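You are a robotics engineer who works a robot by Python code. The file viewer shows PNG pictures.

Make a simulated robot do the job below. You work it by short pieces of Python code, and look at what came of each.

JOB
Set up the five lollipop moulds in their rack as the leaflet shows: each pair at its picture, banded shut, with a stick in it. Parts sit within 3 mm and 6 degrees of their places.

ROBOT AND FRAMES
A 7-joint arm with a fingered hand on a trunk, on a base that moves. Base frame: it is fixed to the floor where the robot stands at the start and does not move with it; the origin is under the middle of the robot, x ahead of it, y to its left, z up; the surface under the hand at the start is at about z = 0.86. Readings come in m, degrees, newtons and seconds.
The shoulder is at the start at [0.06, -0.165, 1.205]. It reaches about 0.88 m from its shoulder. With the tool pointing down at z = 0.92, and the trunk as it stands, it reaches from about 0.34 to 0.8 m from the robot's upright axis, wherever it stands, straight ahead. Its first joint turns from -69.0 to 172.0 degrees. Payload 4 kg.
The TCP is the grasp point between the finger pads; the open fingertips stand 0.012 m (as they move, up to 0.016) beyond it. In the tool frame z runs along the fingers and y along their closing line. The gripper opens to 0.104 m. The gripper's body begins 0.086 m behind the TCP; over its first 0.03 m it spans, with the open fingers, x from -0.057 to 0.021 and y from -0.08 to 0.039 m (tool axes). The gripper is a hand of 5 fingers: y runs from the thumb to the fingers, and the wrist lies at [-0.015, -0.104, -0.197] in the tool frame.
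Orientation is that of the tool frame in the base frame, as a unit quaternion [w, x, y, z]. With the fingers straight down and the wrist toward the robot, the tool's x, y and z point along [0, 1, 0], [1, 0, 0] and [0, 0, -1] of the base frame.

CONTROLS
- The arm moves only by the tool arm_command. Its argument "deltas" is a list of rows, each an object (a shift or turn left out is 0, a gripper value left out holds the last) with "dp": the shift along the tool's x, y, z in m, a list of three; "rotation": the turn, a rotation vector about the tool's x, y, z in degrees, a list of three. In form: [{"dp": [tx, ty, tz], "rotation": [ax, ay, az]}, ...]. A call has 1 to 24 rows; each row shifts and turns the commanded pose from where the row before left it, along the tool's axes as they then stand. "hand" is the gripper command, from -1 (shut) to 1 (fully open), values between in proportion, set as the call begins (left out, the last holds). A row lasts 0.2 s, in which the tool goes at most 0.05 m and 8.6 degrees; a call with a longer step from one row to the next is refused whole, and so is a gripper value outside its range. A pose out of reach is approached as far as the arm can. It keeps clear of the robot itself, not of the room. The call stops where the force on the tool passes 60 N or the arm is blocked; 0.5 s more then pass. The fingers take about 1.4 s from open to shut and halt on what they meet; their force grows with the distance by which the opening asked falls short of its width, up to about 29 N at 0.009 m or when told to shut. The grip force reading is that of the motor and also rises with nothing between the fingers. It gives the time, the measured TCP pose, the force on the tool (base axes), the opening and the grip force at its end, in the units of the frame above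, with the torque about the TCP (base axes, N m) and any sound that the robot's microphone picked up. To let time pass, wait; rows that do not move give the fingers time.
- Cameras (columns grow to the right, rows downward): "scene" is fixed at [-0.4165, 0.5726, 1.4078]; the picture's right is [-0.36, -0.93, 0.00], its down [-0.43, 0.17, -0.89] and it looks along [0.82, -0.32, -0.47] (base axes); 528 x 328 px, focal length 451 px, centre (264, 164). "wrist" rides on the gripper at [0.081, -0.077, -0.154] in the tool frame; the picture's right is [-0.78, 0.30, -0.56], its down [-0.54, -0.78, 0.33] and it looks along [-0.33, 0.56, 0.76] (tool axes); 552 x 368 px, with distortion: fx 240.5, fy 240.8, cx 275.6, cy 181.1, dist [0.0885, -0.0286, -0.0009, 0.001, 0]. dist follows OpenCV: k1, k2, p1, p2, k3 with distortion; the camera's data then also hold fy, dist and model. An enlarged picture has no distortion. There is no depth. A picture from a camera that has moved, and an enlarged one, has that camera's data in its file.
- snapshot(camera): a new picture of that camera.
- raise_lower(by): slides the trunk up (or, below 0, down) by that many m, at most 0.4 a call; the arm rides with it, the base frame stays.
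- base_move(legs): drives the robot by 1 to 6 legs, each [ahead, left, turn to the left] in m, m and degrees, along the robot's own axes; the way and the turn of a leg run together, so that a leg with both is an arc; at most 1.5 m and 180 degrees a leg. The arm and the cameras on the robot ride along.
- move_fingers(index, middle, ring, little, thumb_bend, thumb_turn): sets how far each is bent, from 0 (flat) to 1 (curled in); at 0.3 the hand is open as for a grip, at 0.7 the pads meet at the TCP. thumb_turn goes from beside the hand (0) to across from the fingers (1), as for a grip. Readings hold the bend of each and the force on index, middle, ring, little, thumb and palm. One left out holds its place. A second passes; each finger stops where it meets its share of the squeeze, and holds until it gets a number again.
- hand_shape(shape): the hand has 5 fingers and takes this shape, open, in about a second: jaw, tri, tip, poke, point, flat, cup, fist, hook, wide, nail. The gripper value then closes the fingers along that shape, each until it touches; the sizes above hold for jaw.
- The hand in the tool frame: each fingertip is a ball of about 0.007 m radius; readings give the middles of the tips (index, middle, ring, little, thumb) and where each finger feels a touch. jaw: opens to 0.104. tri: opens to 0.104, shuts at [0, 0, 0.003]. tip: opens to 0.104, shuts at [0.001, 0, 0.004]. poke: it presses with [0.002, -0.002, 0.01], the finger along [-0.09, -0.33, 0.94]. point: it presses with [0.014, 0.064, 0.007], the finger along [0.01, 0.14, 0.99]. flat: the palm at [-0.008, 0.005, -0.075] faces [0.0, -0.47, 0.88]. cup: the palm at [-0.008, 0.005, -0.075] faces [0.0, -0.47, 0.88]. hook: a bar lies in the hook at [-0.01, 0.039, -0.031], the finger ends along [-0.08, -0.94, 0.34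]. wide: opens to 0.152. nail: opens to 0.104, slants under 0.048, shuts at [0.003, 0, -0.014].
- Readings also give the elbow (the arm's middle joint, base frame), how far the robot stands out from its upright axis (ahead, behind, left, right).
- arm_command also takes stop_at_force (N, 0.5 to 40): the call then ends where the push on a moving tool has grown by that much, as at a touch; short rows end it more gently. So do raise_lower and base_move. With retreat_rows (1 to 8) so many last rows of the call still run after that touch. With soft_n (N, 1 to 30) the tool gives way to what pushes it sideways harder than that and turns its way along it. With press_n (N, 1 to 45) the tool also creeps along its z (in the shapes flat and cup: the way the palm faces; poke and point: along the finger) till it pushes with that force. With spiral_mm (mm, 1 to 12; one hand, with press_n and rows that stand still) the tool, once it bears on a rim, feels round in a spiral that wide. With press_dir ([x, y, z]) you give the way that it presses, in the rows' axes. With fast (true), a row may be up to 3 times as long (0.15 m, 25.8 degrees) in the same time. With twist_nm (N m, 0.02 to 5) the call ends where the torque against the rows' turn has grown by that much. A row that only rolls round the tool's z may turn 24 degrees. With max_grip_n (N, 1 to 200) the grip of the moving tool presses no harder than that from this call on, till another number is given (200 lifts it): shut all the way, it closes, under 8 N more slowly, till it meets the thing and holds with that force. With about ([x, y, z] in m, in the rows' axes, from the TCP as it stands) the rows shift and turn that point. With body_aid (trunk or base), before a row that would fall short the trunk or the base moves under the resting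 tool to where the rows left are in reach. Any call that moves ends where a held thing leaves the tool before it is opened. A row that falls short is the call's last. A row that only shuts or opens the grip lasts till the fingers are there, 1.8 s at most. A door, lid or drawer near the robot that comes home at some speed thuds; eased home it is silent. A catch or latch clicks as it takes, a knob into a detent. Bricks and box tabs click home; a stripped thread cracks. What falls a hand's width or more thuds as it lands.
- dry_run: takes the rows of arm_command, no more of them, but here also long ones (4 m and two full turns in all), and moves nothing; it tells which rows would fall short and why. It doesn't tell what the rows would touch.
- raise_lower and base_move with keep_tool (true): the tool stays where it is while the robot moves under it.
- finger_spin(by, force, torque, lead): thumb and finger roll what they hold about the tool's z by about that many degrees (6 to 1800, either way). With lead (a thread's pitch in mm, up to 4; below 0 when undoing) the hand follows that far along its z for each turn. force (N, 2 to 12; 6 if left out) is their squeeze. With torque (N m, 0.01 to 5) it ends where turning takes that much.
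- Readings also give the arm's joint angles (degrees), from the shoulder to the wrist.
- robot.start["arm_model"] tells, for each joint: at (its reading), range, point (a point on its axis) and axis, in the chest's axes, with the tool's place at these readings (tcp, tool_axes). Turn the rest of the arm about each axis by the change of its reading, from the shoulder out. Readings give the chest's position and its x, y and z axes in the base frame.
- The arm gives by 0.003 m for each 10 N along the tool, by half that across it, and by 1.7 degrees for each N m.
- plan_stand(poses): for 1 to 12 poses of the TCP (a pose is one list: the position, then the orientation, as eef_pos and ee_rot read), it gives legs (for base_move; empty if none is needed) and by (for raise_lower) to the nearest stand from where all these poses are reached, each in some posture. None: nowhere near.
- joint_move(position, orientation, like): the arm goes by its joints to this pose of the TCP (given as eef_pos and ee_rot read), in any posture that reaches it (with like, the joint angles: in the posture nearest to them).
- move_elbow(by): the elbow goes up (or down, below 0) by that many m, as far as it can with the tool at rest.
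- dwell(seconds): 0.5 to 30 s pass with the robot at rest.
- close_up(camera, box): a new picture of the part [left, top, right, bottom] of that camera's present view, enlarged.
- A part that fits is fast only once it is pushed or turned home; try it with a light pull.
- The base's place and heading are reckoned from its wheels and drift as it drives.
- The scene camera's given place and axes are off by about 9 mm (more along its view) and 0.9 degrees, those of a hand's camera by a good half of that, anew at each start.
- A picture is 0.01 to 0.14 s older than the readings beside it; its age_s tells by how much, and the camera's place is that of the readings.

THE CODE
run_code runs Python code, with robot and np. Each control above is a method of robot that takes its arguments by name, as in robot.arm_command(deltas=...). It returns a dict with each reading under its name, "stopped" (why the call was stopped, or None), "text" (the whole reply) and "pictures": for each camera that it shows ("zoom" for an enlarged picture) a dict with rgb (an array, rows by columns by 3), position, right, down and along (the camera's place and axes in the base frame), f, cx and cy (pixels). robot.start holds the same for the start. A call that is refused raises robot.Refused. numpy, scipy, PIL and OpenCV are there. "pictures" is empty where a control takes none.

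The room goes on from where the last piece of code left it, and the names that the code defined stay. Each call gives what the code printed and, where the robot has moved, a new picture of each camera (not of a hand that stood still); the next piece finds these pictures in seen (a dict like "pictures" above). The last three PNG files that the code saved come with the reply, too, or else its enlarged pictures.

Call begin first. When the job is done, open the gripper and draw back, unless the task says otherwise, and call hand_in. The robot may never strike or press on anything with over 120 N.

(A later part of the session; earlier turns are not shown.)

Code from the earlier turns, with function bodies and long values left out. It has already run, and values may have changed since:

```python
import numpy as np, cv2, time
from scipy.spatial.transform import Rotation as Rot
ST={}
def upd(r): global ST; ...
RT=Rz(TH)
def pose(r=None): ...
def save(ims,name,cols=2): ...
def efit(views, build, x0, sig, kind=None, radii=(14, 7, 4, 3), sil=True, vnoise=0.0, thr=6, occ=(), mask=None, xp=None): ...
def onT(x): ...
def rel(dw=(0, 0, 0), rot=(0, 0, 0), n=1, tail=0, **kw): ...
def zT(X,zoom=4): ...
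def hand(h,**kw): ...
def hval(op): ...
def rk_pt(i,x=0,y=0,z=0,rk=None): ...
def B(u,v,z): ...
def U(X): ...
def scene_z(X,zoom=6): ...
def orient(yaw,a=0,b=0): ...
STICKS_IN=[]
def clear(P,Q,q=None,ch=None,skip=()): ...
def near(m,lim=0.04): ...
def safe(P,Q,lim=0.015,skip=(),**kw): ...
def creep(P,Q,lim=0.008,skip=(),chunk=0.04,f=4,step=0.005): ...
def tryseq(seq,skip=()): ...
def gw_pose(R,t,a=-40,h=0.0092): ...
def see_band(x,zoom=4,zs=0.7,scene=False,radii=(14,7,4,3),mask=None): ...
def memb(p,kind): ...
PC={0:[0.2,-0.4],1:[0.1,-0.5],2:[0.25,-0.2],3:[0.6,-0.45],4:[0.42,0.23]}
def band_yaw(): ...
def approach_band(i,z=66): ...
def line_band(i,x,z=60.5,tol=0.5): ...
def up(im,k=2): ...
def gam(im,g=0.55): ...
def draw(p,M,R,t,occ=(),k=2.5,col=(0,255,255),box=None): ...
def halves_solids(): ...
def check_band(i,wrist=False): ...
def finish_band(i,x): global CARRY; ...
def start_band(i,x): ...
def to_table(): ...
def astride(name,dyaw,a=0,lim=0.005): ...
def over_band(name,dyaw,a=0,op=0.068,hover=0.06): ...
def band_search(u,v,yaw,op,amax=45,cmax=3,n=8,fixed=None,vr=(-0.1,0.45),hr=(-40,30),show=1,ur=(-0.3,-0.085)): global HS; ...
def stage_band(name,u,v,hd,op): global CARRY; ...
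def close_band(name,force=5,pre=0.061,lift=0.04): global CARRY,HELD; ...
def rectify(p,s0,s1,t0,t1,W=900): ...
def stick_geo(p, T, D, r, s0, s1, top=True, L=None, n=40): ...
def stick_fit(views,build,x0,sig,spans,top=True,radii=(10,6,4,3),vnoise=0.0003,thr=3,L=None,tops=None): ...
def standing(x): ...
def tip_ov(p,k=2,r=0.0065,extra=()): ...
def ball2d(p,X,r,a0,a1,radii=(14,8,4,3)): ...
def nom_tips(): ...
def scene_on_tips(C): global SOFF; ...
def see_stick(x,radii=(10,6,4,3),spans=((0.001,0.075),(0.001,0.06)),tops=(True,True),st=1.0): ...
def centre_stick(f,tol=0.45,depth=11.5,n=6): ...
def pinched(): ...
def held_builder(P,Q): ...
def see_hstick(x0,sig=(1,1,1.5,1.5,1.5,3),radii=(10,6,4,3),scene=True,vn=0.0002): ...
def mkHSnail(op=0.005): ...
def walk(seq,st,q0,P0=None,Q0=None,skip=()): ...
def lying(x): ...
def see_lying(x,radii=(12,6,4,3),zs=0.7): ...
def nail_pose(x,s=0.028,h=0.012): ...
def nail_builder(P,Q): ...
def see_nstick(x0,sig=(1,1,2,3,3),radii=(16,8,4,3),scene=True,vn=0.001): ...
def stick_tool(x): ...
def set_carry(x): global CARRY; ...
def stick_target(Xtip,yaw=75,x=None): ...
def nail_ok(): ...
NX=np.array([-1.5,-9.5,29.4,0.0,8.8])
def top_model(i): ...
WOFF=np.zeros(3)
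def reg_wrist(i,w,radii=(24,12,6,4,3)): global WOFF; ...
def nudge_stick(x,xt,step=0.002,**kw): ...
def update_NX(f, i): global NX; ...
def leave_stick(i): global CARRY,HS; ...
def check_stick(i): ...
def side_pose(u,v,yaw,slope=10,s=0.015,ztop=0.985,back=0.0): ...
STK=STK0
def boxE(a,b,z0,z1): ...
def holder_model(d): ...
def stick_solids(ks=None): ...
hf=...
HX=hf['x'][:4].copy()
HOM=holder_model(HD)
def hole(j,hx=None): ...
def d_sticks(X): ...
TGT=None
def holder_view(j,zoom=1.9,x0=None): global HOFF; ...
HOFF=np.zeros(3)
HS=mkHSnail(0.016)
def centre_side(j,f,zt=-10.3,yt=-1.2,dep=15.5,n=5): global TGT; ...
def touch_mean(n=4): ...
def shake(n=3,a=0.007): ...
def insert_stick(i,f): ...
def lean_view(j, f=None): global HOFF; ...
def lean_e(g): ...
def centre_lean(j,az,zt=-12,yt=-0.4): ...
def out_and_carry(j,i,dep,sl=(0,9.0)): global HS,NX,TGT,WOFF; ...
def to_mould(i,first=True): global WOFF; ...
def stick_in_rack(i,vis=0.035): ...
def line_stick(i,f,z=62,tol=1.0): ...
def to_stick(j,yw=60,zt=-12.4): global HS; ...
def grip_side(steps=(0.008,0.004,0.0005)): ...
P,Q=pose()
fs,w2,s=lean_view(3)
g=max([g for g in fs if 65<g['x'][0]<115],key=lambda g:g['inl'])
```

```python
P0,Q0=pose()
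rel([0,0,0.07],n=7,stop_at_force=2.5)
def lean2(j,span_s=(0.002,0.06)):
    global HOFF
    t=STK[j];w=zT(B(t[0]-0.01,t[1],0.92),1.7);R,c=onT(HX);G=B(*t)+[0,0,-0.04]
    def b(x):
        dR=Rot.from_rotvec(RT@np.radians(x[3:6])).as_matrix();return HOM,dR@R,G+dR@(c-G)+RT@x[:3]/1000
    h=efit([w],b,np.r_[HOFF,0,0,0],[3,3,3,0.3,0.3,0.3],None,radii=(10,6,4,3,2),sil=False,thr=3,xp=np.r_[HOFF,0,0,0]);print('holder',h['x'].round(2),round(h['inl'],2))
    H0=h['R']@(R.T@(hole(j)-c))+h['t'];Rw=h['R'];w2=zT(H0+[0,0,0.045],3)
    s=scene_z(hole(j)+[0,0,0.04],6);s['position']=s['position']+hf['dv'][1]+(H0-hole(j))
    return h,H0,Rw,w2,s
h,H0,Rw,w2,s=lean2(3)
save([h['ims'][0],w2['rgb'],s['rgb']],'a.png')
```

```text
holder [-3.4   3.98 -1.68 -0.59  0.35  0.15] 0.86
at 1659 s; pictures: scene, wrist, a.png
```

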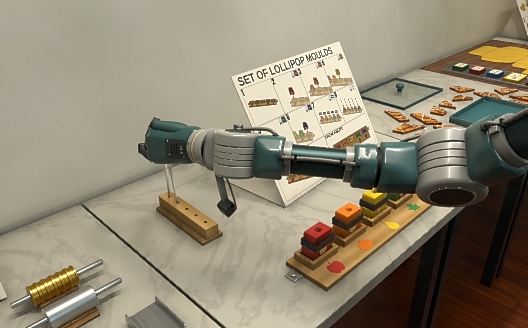

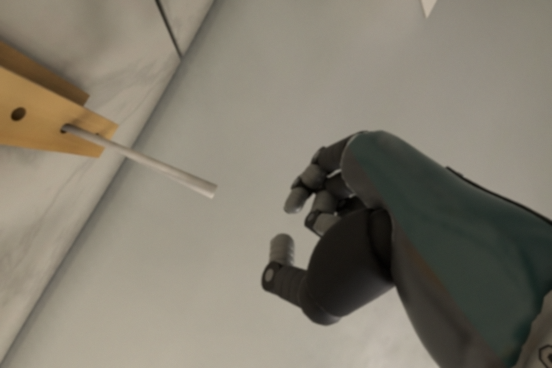

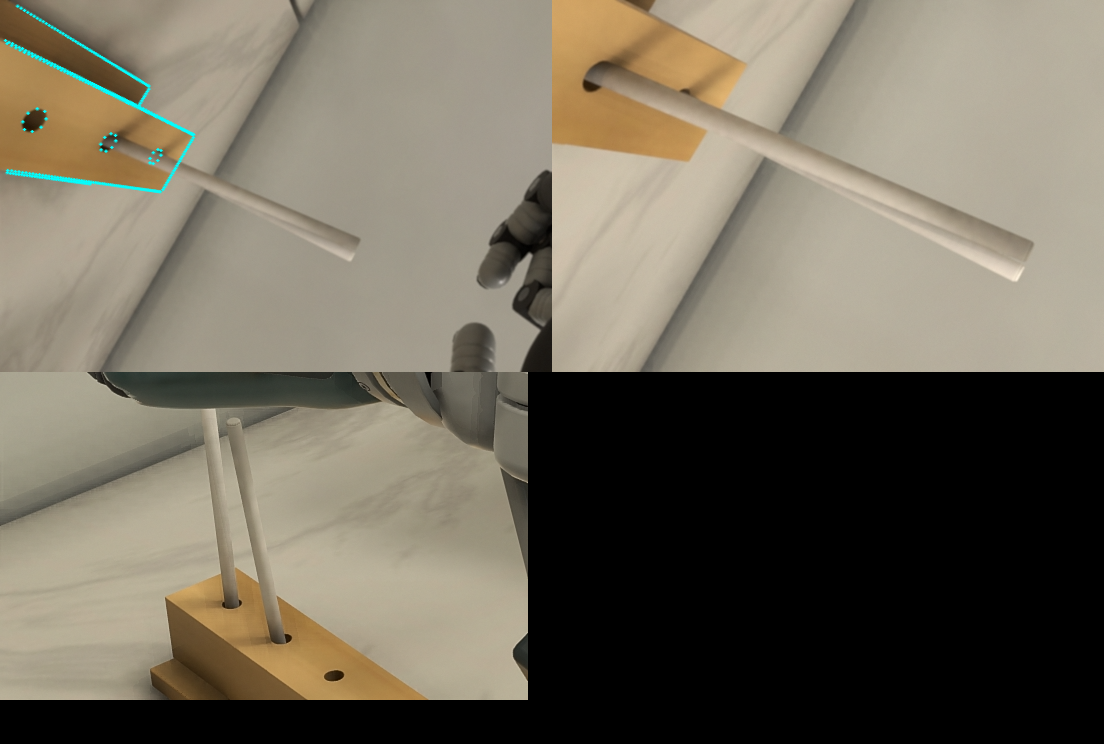

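```python
def sb(x):
    l=np.tan(np.radians(x[1]))*np.array([np.cos(np.radians(x[0])),np.sin(np.radians(x[0])),0]);d=Rw@(l+[0,0,1]);d/=np.linalg.norm(d)
    X=H0+Rw@l*0.0122+Rw@[x[2]/1000,x[3]/1000,0];return X+d*(0.088+x[4]/1000),-d,0.00245,None
fs=[stick_fit([w2,s],sb,[a,5.1,0,0,0],[25,0.4,0.3,0.3,0.7],[(0.002,0.083)]*2,radii=(8,6,4,3),vnoise=0.0002,thr=2) for a in range(-180,180,20)]
fs.sort(key=lambda g:-g['inl'])
for g in fs[:6]:
    Tt=Q0.T@(g['T']-P0);Dt=Q0.T@g['D'];s_=(0.003-Tt[0])/Dt[0];p=(Tt+s_*Dt)*1000
    print(g['x'].round(1),round(g['inl'],2),g['dv'].round(1).tolist(),p.round(1),round(s_*1000,1),np.degrees(np.arctan(Dt[1:]/Dt[0])).round(1))
save(fs[0]['ims'],'a.png')
```

```text
[77.   4.   0.1  0.1  0.3] 0.95 [[-0.0, 0.0, -0.0], [-0.0, -0.1, 0.0]] [  3.    0.6 -12.9] 14.9 [-4.5 11. ]
[79.3  3.9  0.1  0.1  0.3] 0.95 [[-0.0, 0.0, 0.0], [-0.0, -0.1, -0.0]] [  3.    0.5 -13.1] 14.9 [-4.4 11.1]
[77.3  4.   0.1  0.1  0.3] 0.94 [[-0.0, 0.0, -0.0], [-0.0, -0.1, -0.0]] [  3.    0.6 -13. ] 14.9 [-4.5 11. ]
[78.3  4.   0.1  0.1  0.3] 0.94 [[-0.0, 0.0, -0.0], [-0.0, -0.1, -0.0]] [  3.    0.5 -13. ] 14.9 [-4.5 11.1]
[78.4  3.9  0.1  0.1  0.3] 0.94 [[-0.0, 0.0, 0.0], [-0.0, -0.1, -0.0]] [  3.    0.5 -13. ] 14.9 [-4.5 11.1]
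[15.5  5.4  0.2 -0.   0.6] 0.68 [[-0.1, 0.3, -0.1], [0.0, -0.3, 0.1]] [ 3.   0.5 -5.4] 16.4 [-4.5  6. ]
at 1659 s; pictures: a.png
```

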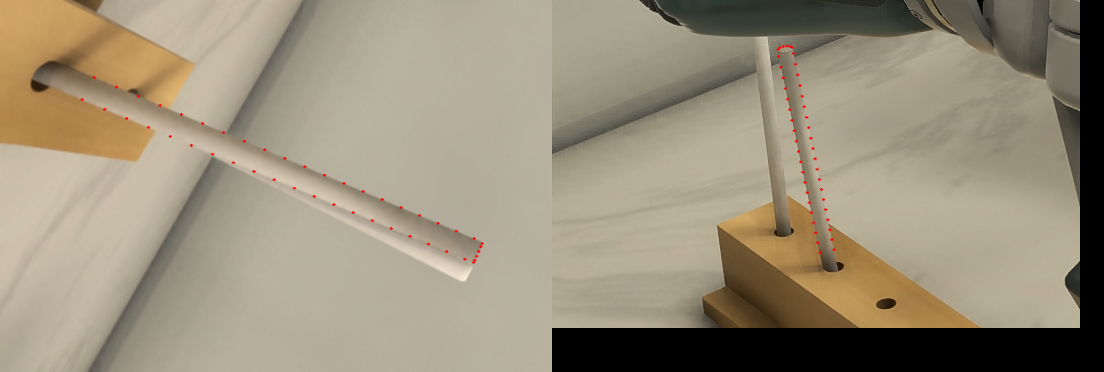

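```python
Pg=P0+Q0@[0,0.0005,-0.0002]
P,Q=pose();r=rel(Pg-P,n=14,stop_at_force=2.5,tail=1);print((pose()[0]-Pg)*1000,r['stopped'])
o=grip_side()
```

```text
[ 0.6311 -0.7212 -0.2336] None
 touch [[1.1, 1.2, -8.7], [3.3, -2.8, -9.2]] tips [[4.2, 7.8, -12.9], [3.4, -8.1, -15.4]] ff [4.1, 0.1, 0.1, 0.0, 4.1, 0.0]
 touch [[1.2, 1.0, -9.0], [3.4, -3.2, -9.1]] tips [[4.2, 7.8, -12.9], [3.4, -8.1, -15.4]] ff [5.6, 0.0, 0.0, 0.1, 6.3, 0.0]
 touch [[2.0, 0.4, -9.3], [2.9, -3.1, -9.1]] tips [[4.1, 5.6, -12.6], [3.4, -8.1, -15.4]] ff [4.8, 0.1, 0.1, 0.0, 5.2, 0.0]
at 1676 s; pictures: scene, wrist, a.png
```

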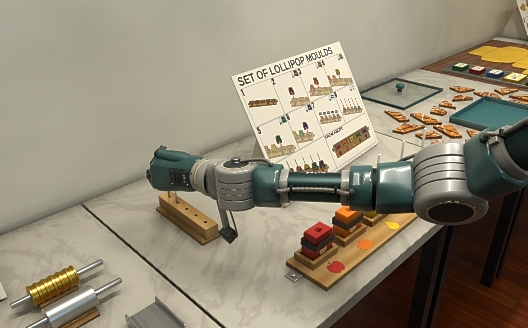

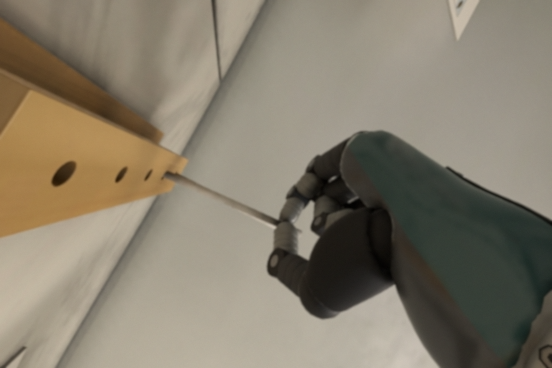

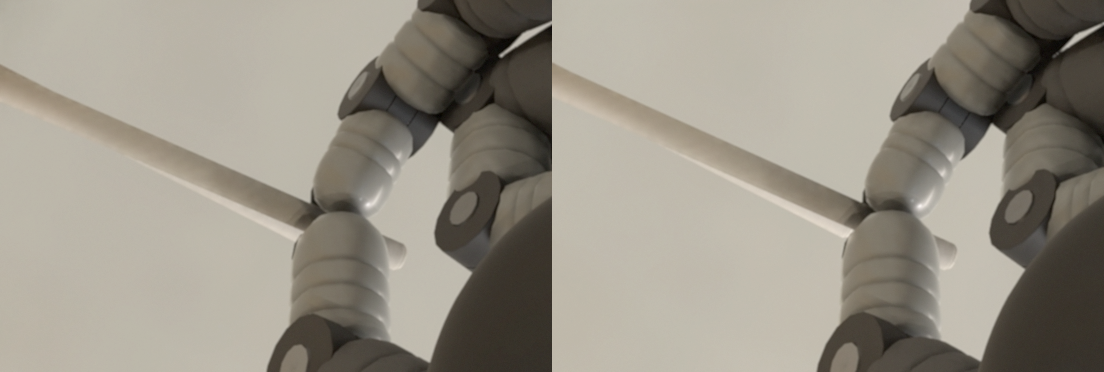

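```python
print(U(ST['elbow']),ST['elbow'],near(clear(*pose(),ST['joint angles']),0.08))
def out_only(j,dep,sl=(0,9.0)):
    global NX,HS,TGT,WOFF
    HS=mkHSnail(0.002);rel([0,0,0.012],n=5,stop_at_force=2.5);rel([0,0,0.014],n=4,tail=1);nail_ok();o=touch_mean(2)
    if o is None or not -11.5<o[:,2].mean()<-8.2: raise RuntimeError('hold changed')
    STK.pop(j);TGT=None
    gs=[see_nstick(np.array([0,-10,dep,sl[0]+a,sl[1]]),sig=(0.3,0.3,1,2,0.5),scene=False,radii=(10,6,4,3),vn=0.0001) for a in(0,2,-2)];g=max(gs,key=lambda g:g['inl']);NX=g['x'].copy();set_carry(NX);save(g['ims'],'b.png')
    P,Q=pose();safe(P-RT@[0.02,0,0]+[0,0,0.03],Q,step=0.01,lim=0.004);nail_ok()
out_only(3,15,(-3,10.5))
print(NX,U(ST['elbow']),ST['elbow'],ST['joint angles'],near(clear(*pose(),ST['joint angles']),0.08))
```

```text
[0.0453 0.1066 1.0725] [0.0093, 0.1315, 1.0725] {'sticks': 0.024, 'table': 0.039, 'mould0': 0.07}
 touch [[1.8, 1.0, -10.0], [1.9, -2.8, -9.4]] tips [[4.1, 5.6, -12.6], [3.4, -8.1, -15.4]] ff [4.7, 0.1, 0.0, 0.1, 5.0, 0.0]
 nail stick [  0.  -10.1  14.2  -1.8  10.2] inl 0.82 tip in tool [99.7 -3.   7.4] [[0.0, -0.0, 0.0]]
 nail stick [  0.  -10.1  13.6  -1.8  10.2] inl 0.88 tip in tool [100.3  -3.    7.5] [[0.0, -0.0, 0.0]]
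 nail stick [  0.6 -10.2  15.6  -4.8  10.6] inl 0.42 tip in tool [98.  -7.4  7.5] [[0.0, -0.1, -0.0]]
[  0.0477 -10.0761  13.5518  -1.8256  10.2252] [0.0473 0.0744 1.0809] [0.0236, 0.1026, 1.0809] [41.0, 9.9, -49.7, 71.6, -34.8, -36.2, -12.5] {'sticks': 0.035, 'table': 0.07}
at 1681 s; pictures: scene, wrist, b.png
```

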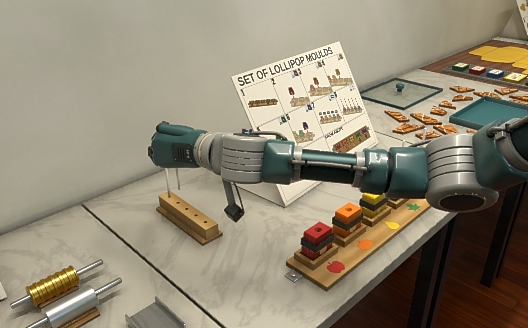

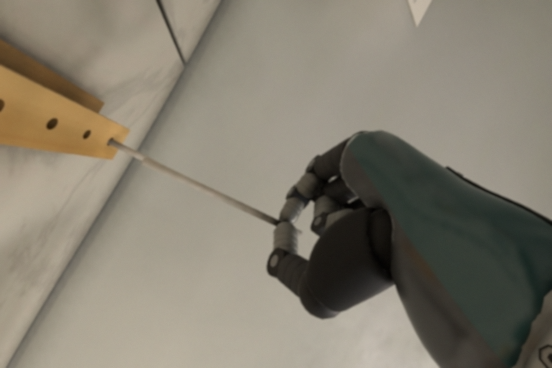

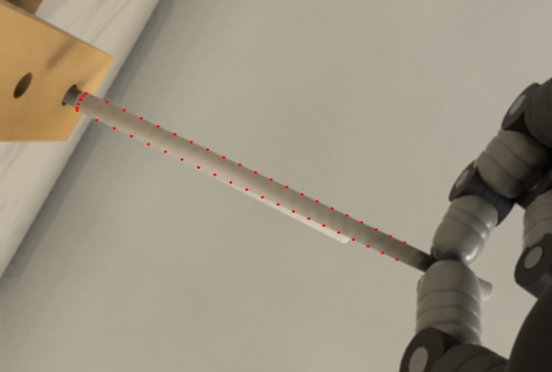

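```python
safe(*stick_target(B(0.40,0.26,0.965),62),step=0.012,astep=3,lim=0.006);nail_ok()
print(ST['joint angles'],U(ST['elbow']))
r=robot.move_elbow(by=0.06);upd(r);nail_ok();print(r['stopped'],ST['joint angles'],U(ST['elbow']))
i=1;c=U(rk_pt(i));seq=[stick_target(B(0.34,0.25,0.965),62),stick_target(B(0.30,c[1]+0.01,0.965),72),stick_target(rk_pt(i,0,0,88),75),stick_target(rk_pt(i,0,0,68),75),stick_target(rk_pt(i,0,0,26),75)]
tryseq(seq)
```

```text
[30.5, 21.3, -50.8, 101.2, -30.2, -48.5, -17.8] [-0.0088  0.0111  1.0538]
None [44.2, 28.6, -69.3, 101.4, -28.9, -55.7, -0.8] [ 0.034  -0.0267  1.1098]
[0.349 0.245 1.065] True [ 39.  34. -70. 113. -32. -61.  -1.] {}
[0.31  0.086 1.065] True [ 29.  68. -63. 121. -43. -33.  23.] {}
[0.242 0.076 1.064] True [ 19.  77. -62. 130. -58. -36.  36.] {'mould1': 0.027}
[0.242 0.076 1.044] True [ 18.  75. -63. 127. -63. -36.  39.] {'mould1': 0.007}
[0.242 0.076 1.002] True [ 15.  71. -64. 120. -71. -37.  44.] {'rack': 0.009, 'mould1': -0.003}
at 1684 s; pictures: scene, wrist
```

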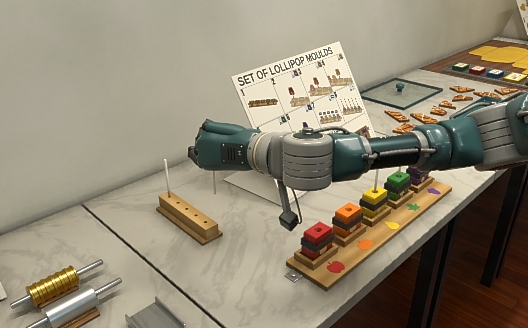

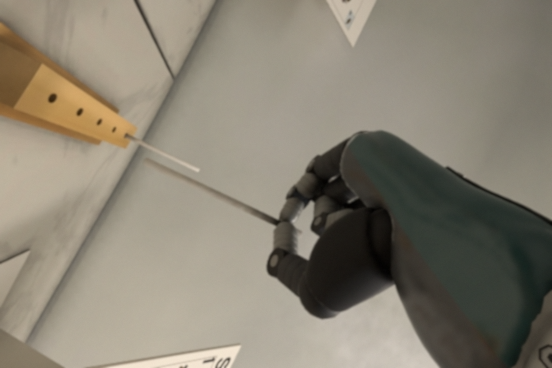

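```python
f=to_mould(1)
```

```text
mould seen at [-6.   0.7 -2.5] inl 0.88
 tip by hand [ 1.5 -2.8 70.2  0.   0.1] by both [ 7.8 -3.1 70.2 -3.9  0.4] inl 0.99 4
[16.4, 74.9, -61.0, 127.1, -61.5, -35.8, 36.8]
at 1692 s; pictures: scene, wrist, a.png
```

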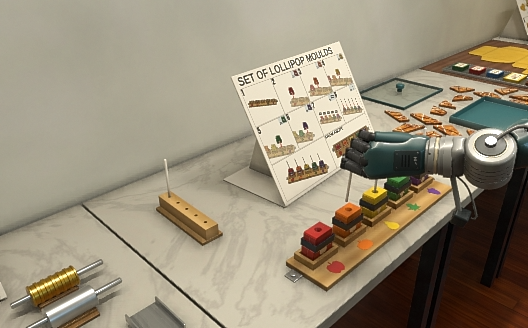

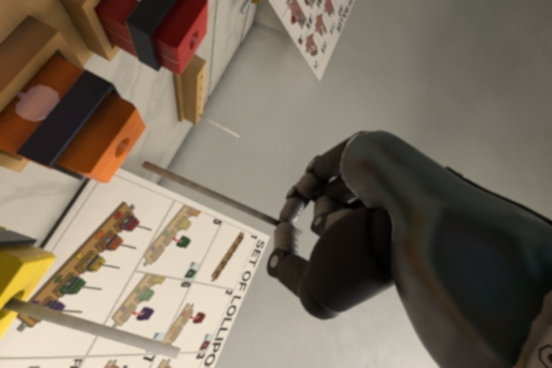

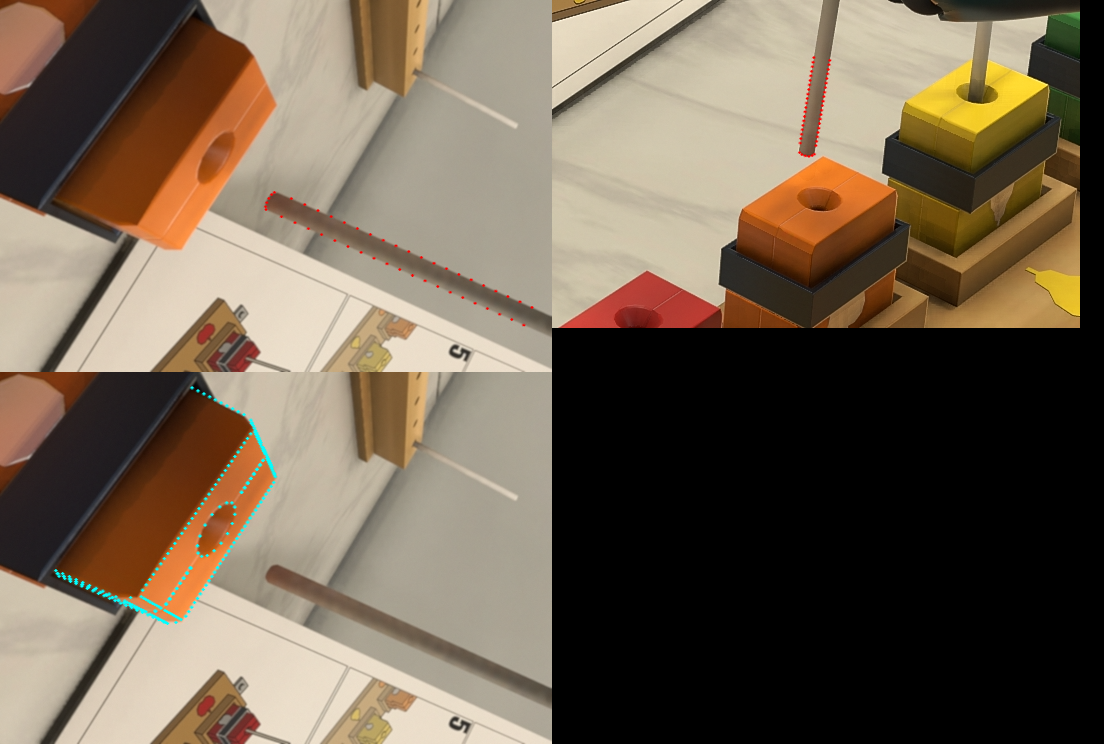

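```python
f=line_stick(1,f);print(f['x'].round(1),PC[1])
```

```text
mould seen at [-3.8  0.5 -2. ] inl 0.82
 tip by hand [-1.4 -1.1 60.8  0.4  0. ] by both [-1.5 -0.9 60.7  0.2  0. ] inl 0.98 1
 mould seen at [-4.6  1.3 -1.5] inl 0.80
 tip by hand [ 0.9 -0.3 62.5  0.  -0.1] by both [ 0.8 -0.  62.4  0.1 -0.1] inl 0.99 1
[ 0.8 -0.  62.4  0.1 -0.1] [0.1, -0.5]
at 1695 s; pictures: scene, wrist, a.png
```

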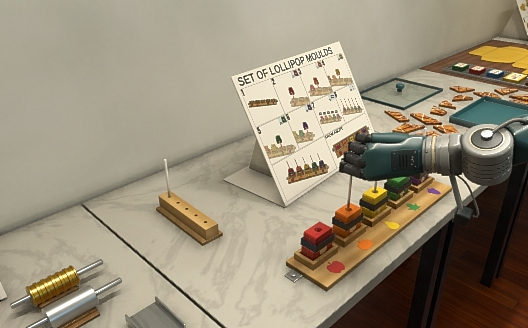

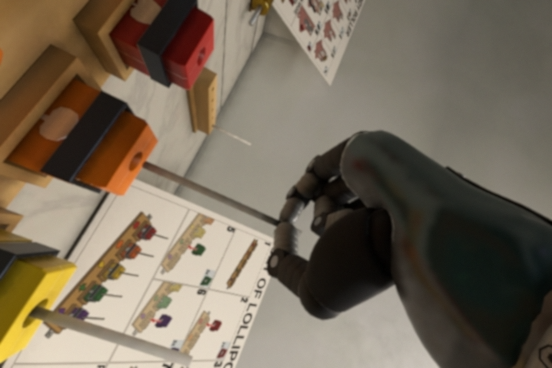

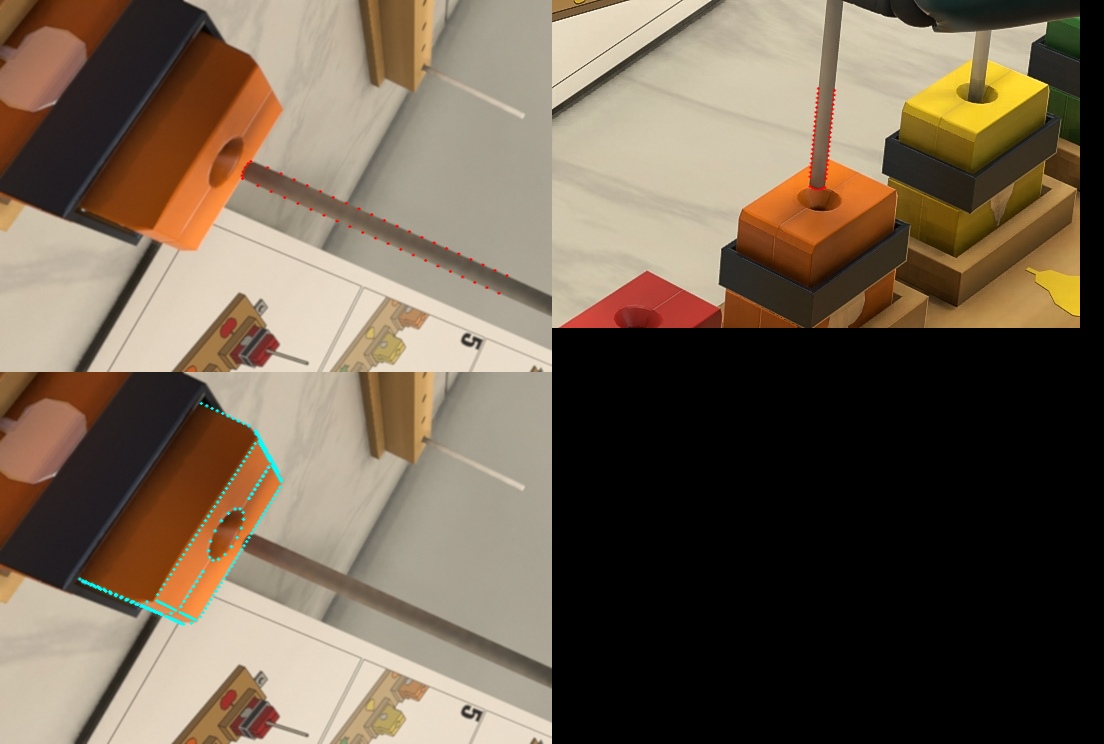

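```python
g=insert_stick(1,f);print(STICKS_IN,ST['joint angles'])
```

```text
tip z 40.4
STOPPED stopped in row 14: the force on the tool changed by as much as was asked; the commanded pose now lies on the row's line, as far along as the tool got
 tip z 26.0 [-0.09 -0.16 -0.27]
 mould seen at [-2.  3. -2.] inl 0.76
 stick 1 [ -0.3  -0.9 140.   -0.1   0.2] inl 0.96
[4, 3, 2, 1] [13.8, 78.0, -65.3, 135.5, -58.0, -41.6, 31.9]
at 1707 s; pictures: scene, wrist, a.png
```

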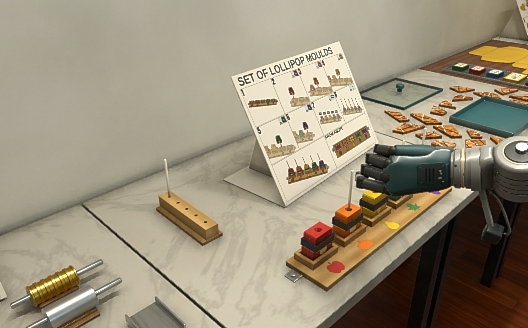

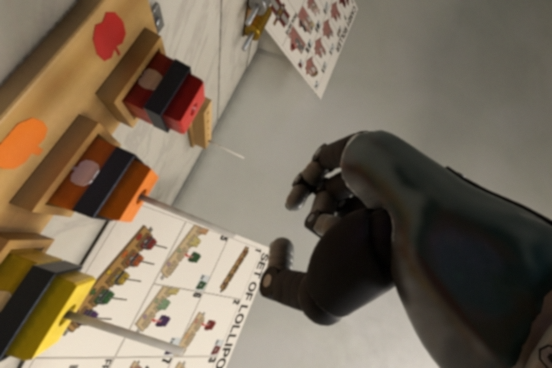

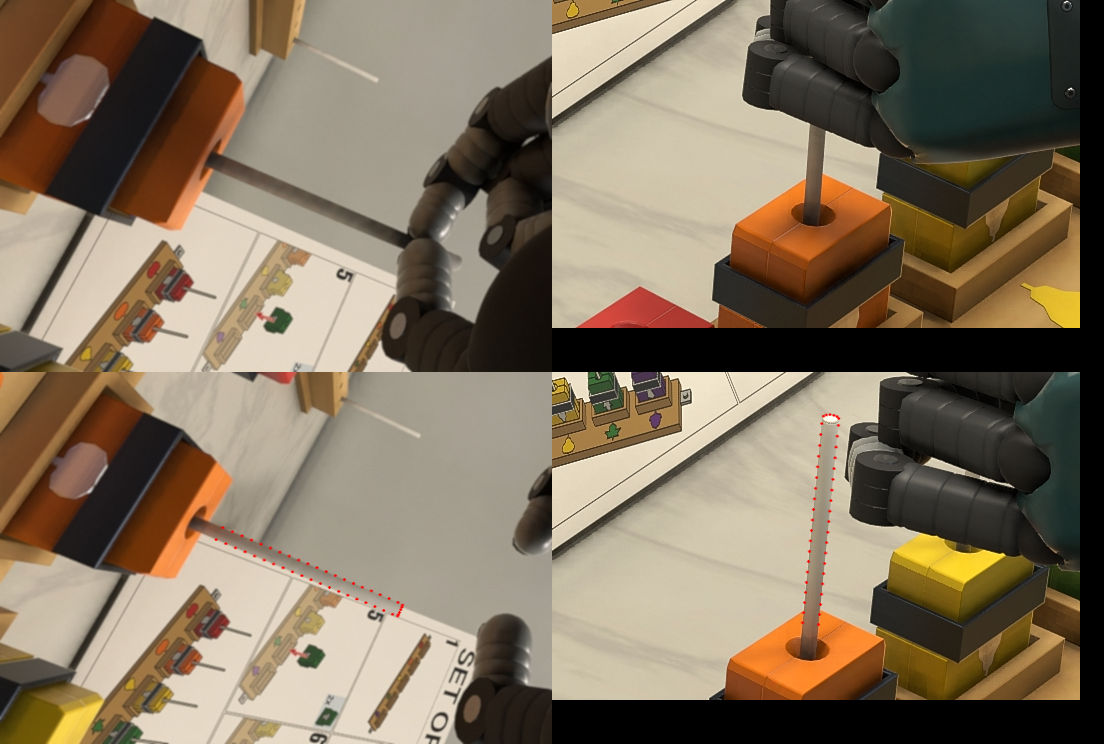

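```python
HS=mkHSnail(0.016);TGT=4
P,Q=pose()
for yw in(45,60,75,85):
    Pb,Qb=side_pose(*STK[4][:2],yw,back=0.025);Pb=Pb+RT@HOFF/1000
    Pc,Qc=side_pose(*STK[4][:2],yw,back=0.0);Pc=Pc+RT@HOFF/1000
    print('yaw',yw);tryseq([(np.r_[P[:2],1.11],Q),(B(0.3,0.12,1.13),orient(68,-80)),(Pb+[0,0,0.13]-RT@[0.03,0,0],Qb),(Pb+[0,0,0.05],Qb),(Pb,Qb),(Pc,Qc)])
TGT=None
```

```text
yaw 45
[0.19  0.095 1.11 ] False [ 21.  85. -63. 142. -47. -39.  29.] {}
[0.3  0.12 1.13] False [ 38.  64. -63. 132. -20. -48.   1.] {}
[0.513 0.283 1.1  ] True [ 56.   7. -66.  68. -27. -62.  -2.] {}
[0.543 0.283 1.02 ] True [ 55.  -1. -69.  46. -37. -51.  13.] {}
[0.543 0.283 0.97 ] True [ 54.  -6. -72.  32. -45. -46.  25.] {'table': 0.028}
[0.561 0.265 0.97 ] True [ 57.  -7. -72.  24. -46. -41.  29.] {'table': 0.028}
yaw 60
[0.19  0.095 1.11 ] False [ 21.  85. -63. 142. -47. -39.  29.] {}
[0.3  0.12 1.13] False [ 38.  64. -63. 132. -20. -48.   1.] {}
[0.511 0.28  1.1  ] True [ 55.  17. -67.  78. -21. -47.  -6.] {}
[0.541 0.28  1.02 ] True [ 52.  10. -66.  59. -36. -36.   7.] {}
[0.541 0.28  0.97 ] True [ 49.   6. -66.  49. -49. -32.  19.] {'table': 0.028}
[0.563 0.267 0.97 ] True [ 52.   4. -66.  41. -54. -28.  26.] {'sticks': 0.015, 'table': 0.028}
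yaw 75
[0.19  0.095 1.11 ] False [ 21.  85. -63. 142. -47. -39.  29.] {}
[0.3  0.12 1.13] False [ 38.  64. -63. 132. -20. -48.   1.] {}
[0.509 0.277 1.1  ] True [ 57.  25. -69.  82. -13. -29.  -9.] {}
[0.539 0.277 1.02 ] True [ 48.  16. -60.  63. -32. -16.  -3.] {}
[0.539 0.277 0.97 ] True [ 41.   8. -44.  53. -52.  -6.   0.] {'table': 0.028}
[0.563 0.27  0.97 ] True [ 42.   2. -32.  44. -59.   2.  -3.] {'sticks': 0.016, 'table': 0.028}
yaw 85
[0.19  0.095 1.11 ] False [ 21.  85. -63. 142. -47. -39.  29.] {}
[0.3  0.12 1.13] False [ 38.  64. -63. 132. -20. -48.   1.] {}
[0.509 0.274 1.1  ] True [ 60.  30. -73.  80.  -8. -16. -10.] {}
[0.539 0.274 1.02 ] True [ 50.  19. -61.  61. -20.  -2. -13.] {}
[0.539 0.274 0.97 ] True [ 44.  13. -50.  52. -26.   6. -19.] {'table': 0.028, 'stick1': 0.015}
[0.564 0.272 0.97 ] True [ 48.   8. -47.  41. -27.  12. -21.] {'table': 0.028, 'stick1': 0.015}
at 1707 s; pictures: none, as the robot has not moved
```

```python
P,Q=pose();print(U(P),ST['chest'] if 'chest' in ST else [k for k in ST])
for path in ([(B(0.215,0.14,1.08),orient(75,-80)),(B(0.28,0.16,1.115),orient(72,-80)),(B(0.38,0.2,1.125),orient(66,-80))],
             [(B(0.215,0.12,1.075),orient(80,-80)),(B(0.27,0.13,1.11),orient(78,-80)),(B(0.38,0.2,1.125),orient(66,-80))]):
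    tryseq(path);print()
i=0;c=U(rk_pt(i));print(c)
for yw in (75,82,90):
    tryseq([stick_target(B(0.30,c[1]+0.01,0.965),yw),stick_target(rk_pt(i,0,0,88),yw),stick_target(rk_pt(i,0,0,68),yw),stick_target(rk_pt(i,0,0,26),yw)]);print()
```

```text
[0.1897 0.0947 1.0387] ['stopped', 'text', 'time_s', 'eef_pos', 'ee_rot', 'ft_force', 'torque', 'opening', 'grasp_force', 'shape', 'bend', 'finger forces', 'fingertips', 'joint angles', 'elbow', "joints allow a turn about the tool's z of", 'trunk travel left (down, up)', 'robot x, y, heading', 'stands out', 'chest position', 'chest axes', 'pictures']
[0.215 0.14  1.08 ] True [ 21.  69. -65. 138. -44. -45.  13.] {}
[0.28  0.16  1.115] True [ 34.  60. -64. 133. -24. -48.  -1.] {}
[0.38  0.2   1.125] True [ 46.  42. -65. 116. -16. -53.  -9.] {}

[0.215 0.12  1.075] True [ 19.  76. -63. 136. -53. -35.  25.] {}
[0.27 0.13 1.11] True [ 32.  70. -63. 133. -31. -35.  10.] {}
[0.38  0.2   1.125] True [ 47.  43. -67. 116. -16. -53.  -7.] {}

[0.2303 0.169  0.8756]
[0.31  0.176 1.064] True [ 36.  56. -67. 123. -25. -40.   3.] {'stick1': 0.025}
[0.24  0.166 1.063] True [ 27.  62. -67. 134. -34. -45.   7.] {}
[0.24  0.166 1.043] True [ 25.  61. -67. 131. -38. -44.  10.] {}
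[0.24  0.166 1.001] True [ 20.  58. -67. 125. -47. -41.  15.] {}

[0.31  0.177 1.064] True [ 38.  59. -68. 122. -25. -30.   6.] {'stick1': 0.024}
[0.241 0.167 1.063] True [ 28.  66. -66. 132. -36. -34.  11.] {}
[0.241 0.167 1.043] True [ 25.  65. -66. 130. -41. -33.  14.] {}
[0.241 0.167 1.001] True [ 19.  61. -65. 124. -51. -31.  20.] {}

[0.311 0.179 1.064] True [ 40.  62. -70. 119. -29. -18.  11.] {'stick1': 0.023}
[0.241 0.169 1.063] True [ 27.  70. -64. 130. -40. -21.  17.] {}
[0.241 0.169 1.043] True [ 23.  68. -62. 127. -46. -20.  20.] {}
[0.241 0.169 1.001] True [ 15.  63. -57. 121. -59. -18.  28.] {}
at 1707 s; pictures: none, as the robot has not moved
```

```python
for w_ in [(B(0.215,0.14,1.08),orient(75,-80)),(B(0.28,0.16,1.115),orient(72,-80)),(B(0.38,0.2,1.125),orient(66,-80))]: safe(*w_,astep=4,step=0.02,lim=0.012)
hand(hval(0.016));HS=mkHSnail(0.016);j=4
Pb,Qb=side_pose(*STK[j][:2],60,back=0.025);Pb=Pb+RT@HOFF/1000
for w_ in [(Pb+[0,0,0.13]-RT@[0.03,0,0],Qb),(Pb+[0,0,0.05],Qb)]: safe(*w_,astep=5,step=0.03)
creep(Pb,Qb,lim=0.008,step=0.01,chunk=0.06,f=3)
f=holder_view(j);save([f['ims'][0],scene_z(B(0.42,0.25,0.93),2.8)['rgb']],'a.png');print(ST['joint angles'],ST['elbow'])
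```

```text
at [0.5146 0.2806 1.1017] err mm [3.7 0.7 2.2] deg 0.41 F [-0.2, -0.3, 0.5] q [54.4, 16.8, -65.7, 79.2, -21.8, -47.7, -6.7]
 crept to [0.5403 0.279  0.9689] q [48.4, 6.7, -65.2, 51.1, -48.4, -32.9, 17.2] {'sticks': 0.026, 'table': 0.028}
 holder off [-2.1  2.5 -2.6 -0.2 -0.   0.2] sd [0.3 0.1 0.1] inl 0.88 | stick y,z in tool, depth [-0.4 17.1 19.2] slopes [ 0.2 10.1]
[48.4, 6.7, -65.2, 51.1, -48.4, -32.9, 17.2] [0.0379, 0.135, 1.1062]
at 1718 s; pictures: scene, wrist, a.png
```

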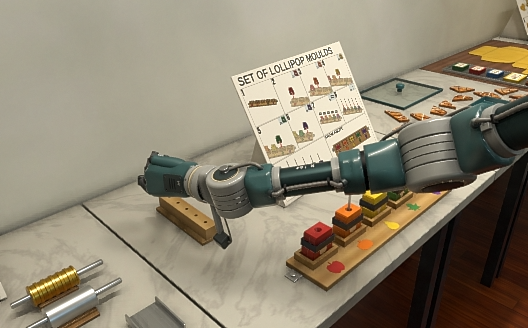

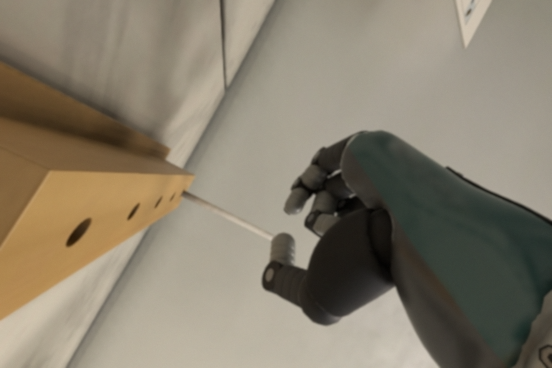

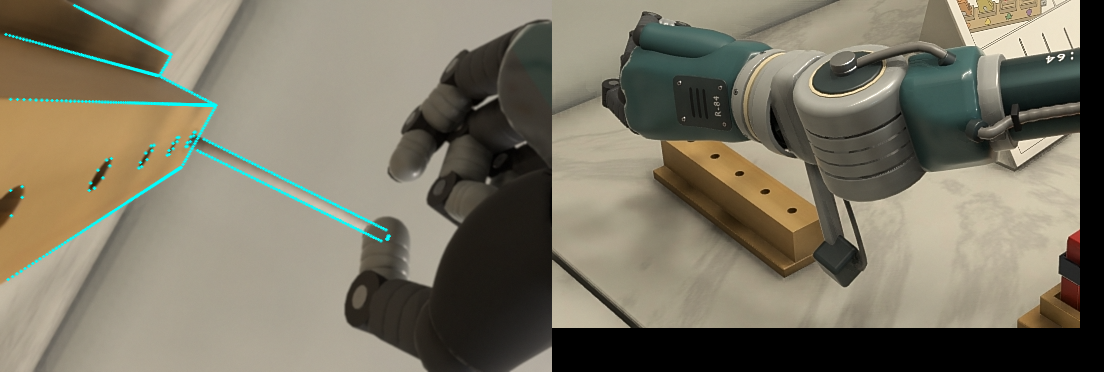

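```python
f=centre_side(4,f,zt=-12.6,yt=-0.4,dep=14.5);P,Q=pose()
save([f['ims'][0],scene_z(B(0.40,0.26,0.92),5)['rgb'],gam(zT(P+Q@[0.015,0,-0.012],4)['rgb'],0.7)],'a.png');print(ST['elbow'],near(clear(P,Q,ST['joint angles']),0.05))
```

```text
holder off [-1.2  2.9 -3.5 -0.2 -0.   0.1] sd [0.3 0.  0.1] inl 0.97 | stick y,z in tool, depth [ -0.6 -13.   14.7] slopes [-0.  10.2]
[0.0438, 0.1495, 1.1196] {'sticks': 0.011, 'table': 0.026}
at 1721 s; pictures: scene, wrist, a.png
```

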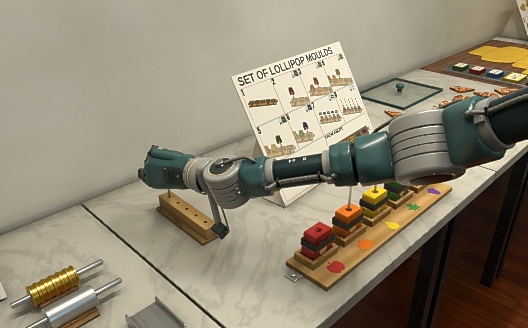

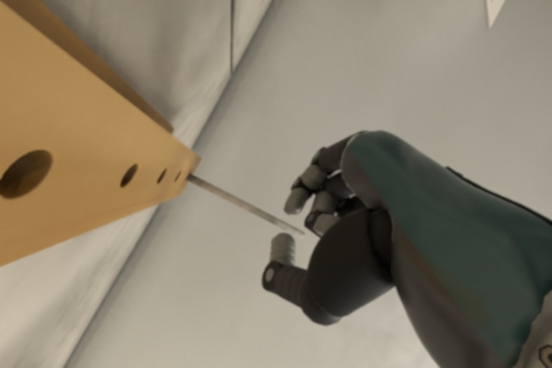

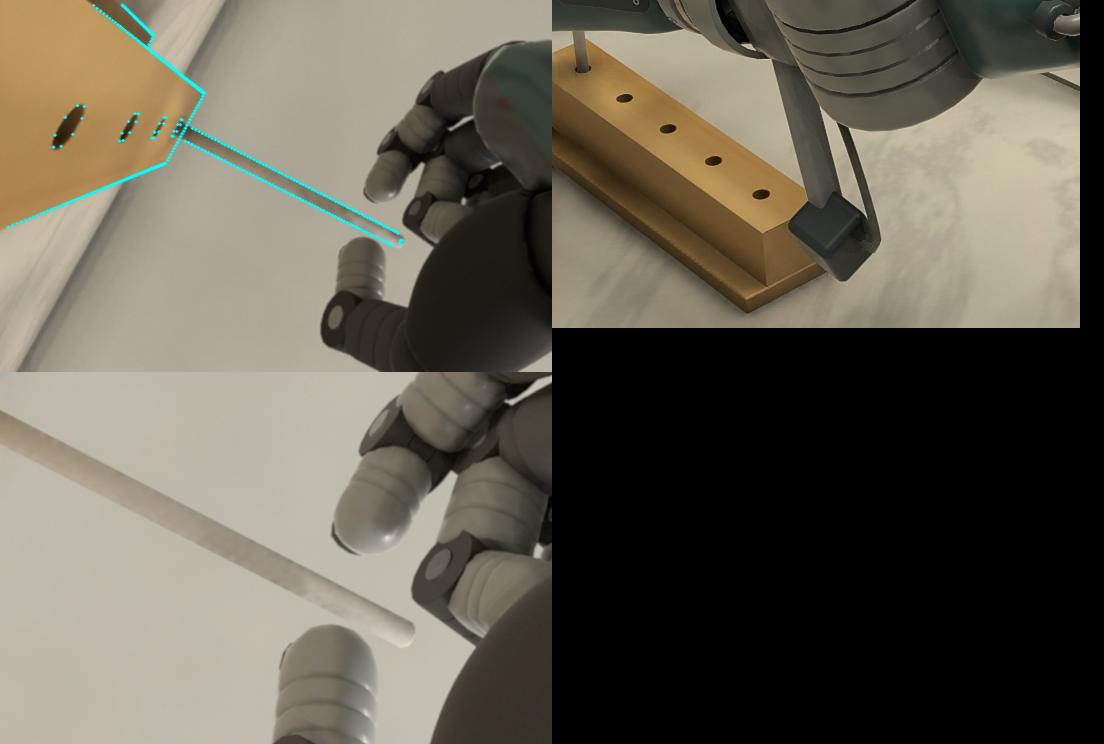

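```python
o=grip_side()
```

```text
touch [[-0.1, 1.9, -8.9], [-1.0, -3.1, -8.1]] tips [[3.0, 6.9, -13.9], [3.2, -8.5, -15.1]] ff [3.5, 0.0, 0.0, 0.0, 3.7, 0.0]
Traceback (most recent call last):
  File "code273", line 1, in <module>
    o=grip_side()
  File "code253", line 5, in grip_side
    if o is None or not -14<o[:,2].mean()<-8.7: raise RuntimeError('not on the safe side')
                                                ^^^^^^^^^^^^^^^^^^^^^^^^^^^^^^^^^^^^^^^^^^
RuntimeError: not on the safe side
at 1727 s; pictures: scene, wrist, a.png
```

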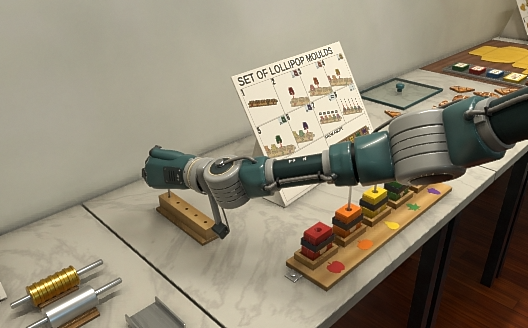

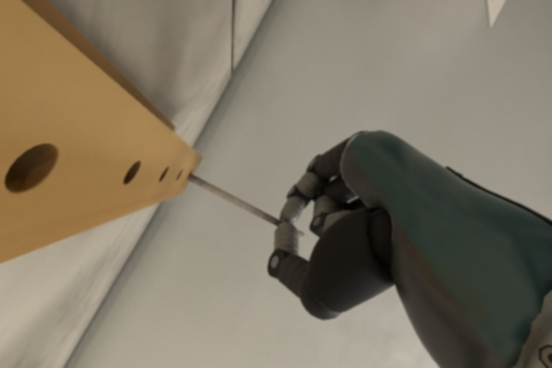

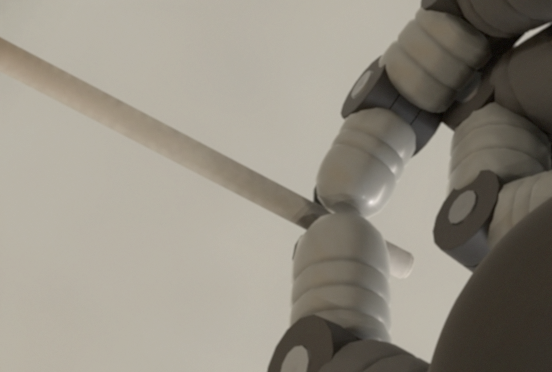

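```python
o=touch_mean(12);print(ST['opening'],ST['grasp_force'])
```

```text
 touch [[0.1, 2.1, -9.0], [-1.0, -3.1, -8.1]] tips [[3.0, 6.9, -13.9], [3.2, -8.5, -15.1]] ff [3.5, 0.1, 0.0, 0.1, 3.5, 0.1]
0.0009 5.4
at 1733 s; pictures: scene, wrist
```

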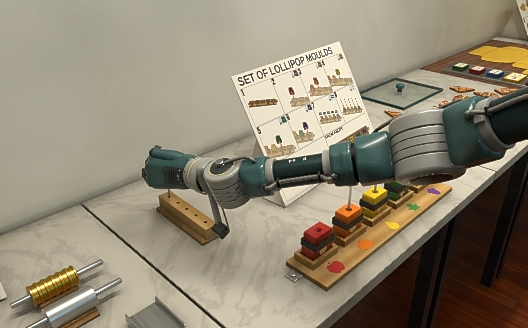

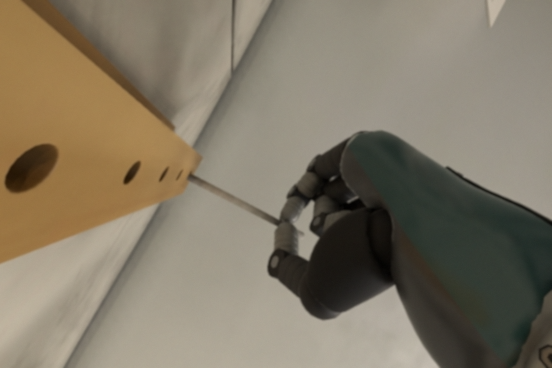

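```python
P,Q=pose();h_=Q[:,2]*[1,1,0];h_/=np.linalg.norm(h_)
rel(-h_*0.004,n=3,tail=1)
hand(hval(0.008),max_grip_n=5);hand(hval(0.016));upd(robot.dwell(seconds=1.0))
f=holder_view(4);P,Q=pose();save([f['ims'][0],gam(zT(P+Q@[0.015,0,-0.012],4)['rgb'],0.7),scene_z(hole(4)+[0,0,0.02],6)['rgb']],'a.png')
```

```text
holder off [-2.4  1.8 -3.5  0.1  0.1 -0.1] sd [0.3 0.1 0.1] inl 0.98 | stick y,z in tool, depth [-0.8 -9.5 14.9] slopes [0.3 9.9]
at 1737 s; pictures: scene, wrist, a.png
```

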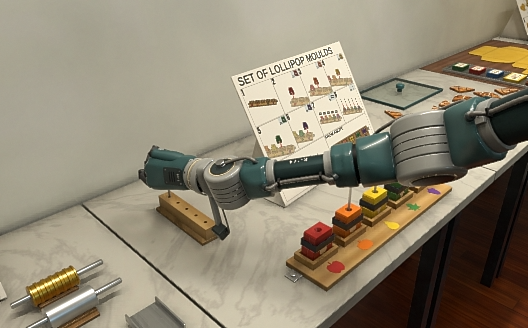

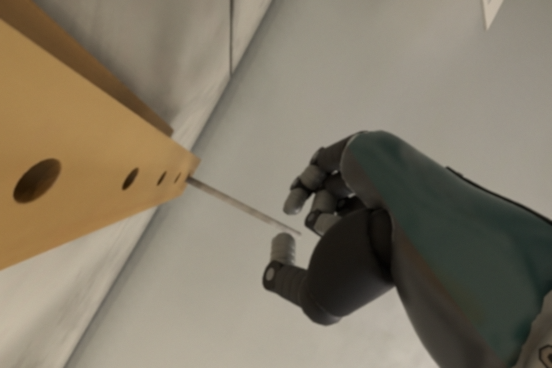

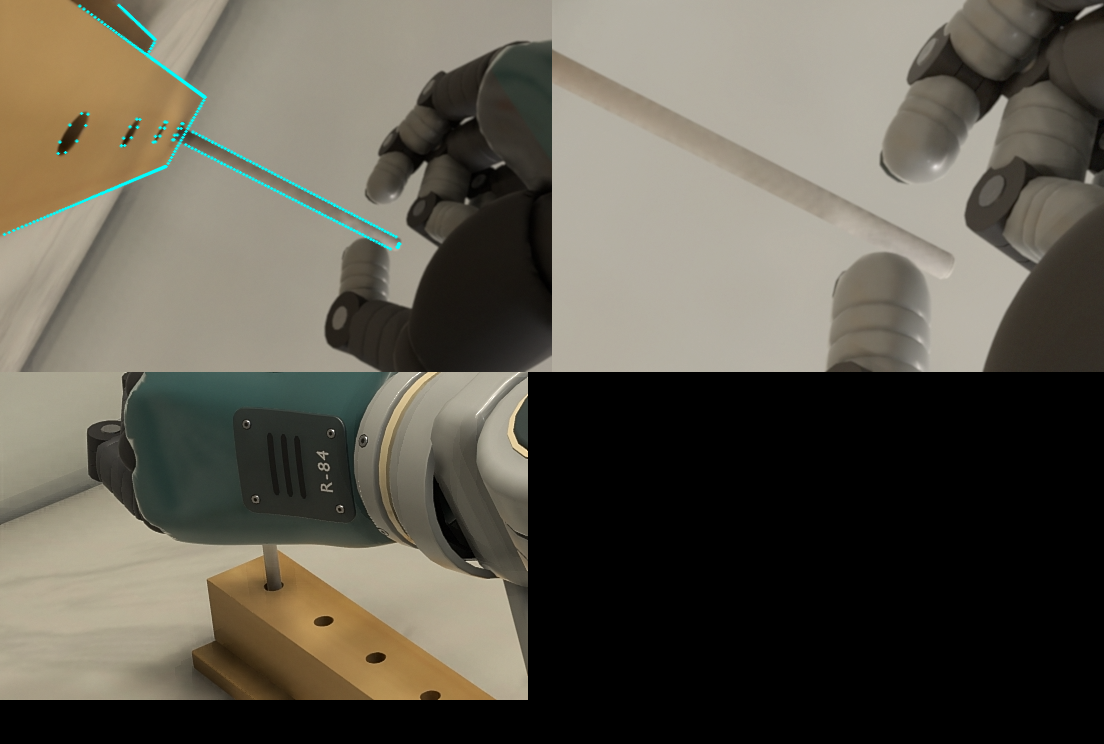

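```python
f=centre_side(4,f,zt=-14.0,yt=-0.4,dep=14.5)
try:
    o=grip_side()
except RuntimeError as ex: print(ex)
```

```text
holder off [-1.8  1.9 -3.7 -0.   0.1 -0.1] sd [0.3 0.  0.1] inl 0.98 | stick y,z in tool, depth [ -0.7 -12.7  15. ] slopes [ 0.3 10. ]
 holder off [-2.4  1.8 -3.2  0.1  0.1 -0.1] sd [0.3 0.  0.1] inl 0.96 | stick y,z in tool, depth [ -0.8 -14.9  15.1] slopes [0.3 9.9]
 holder off [-2.9  1.8 -3.7  0.2  0.  -0.1] sd [0.3 0.  0.1] inl 0.99 | stick y,z in tool, depth [ -0.9 -14.9  14.8] slopes [0.3 9.9]
 holder off [-2.4  1.9 -2.4  0.2  0.  -0.1] sd [0.3 0.  0.1] inl 0.97 | stick y,z in tool, depth [  1.  -14.4  14.6] slopes [ 0.3 10. ]
 holder off [-2.   1.9 -3.   0.   0.1 -0.1] sd [0.3 0.  0.1] inl 0.98 | stick y,z in tool, depth [ -0.4 -12.7  15.2] slopes [ 0.3 10. ]
 not centred
 no touch
not on the safe side
at 1747 s; pictures: scene, wrist, a.png
```

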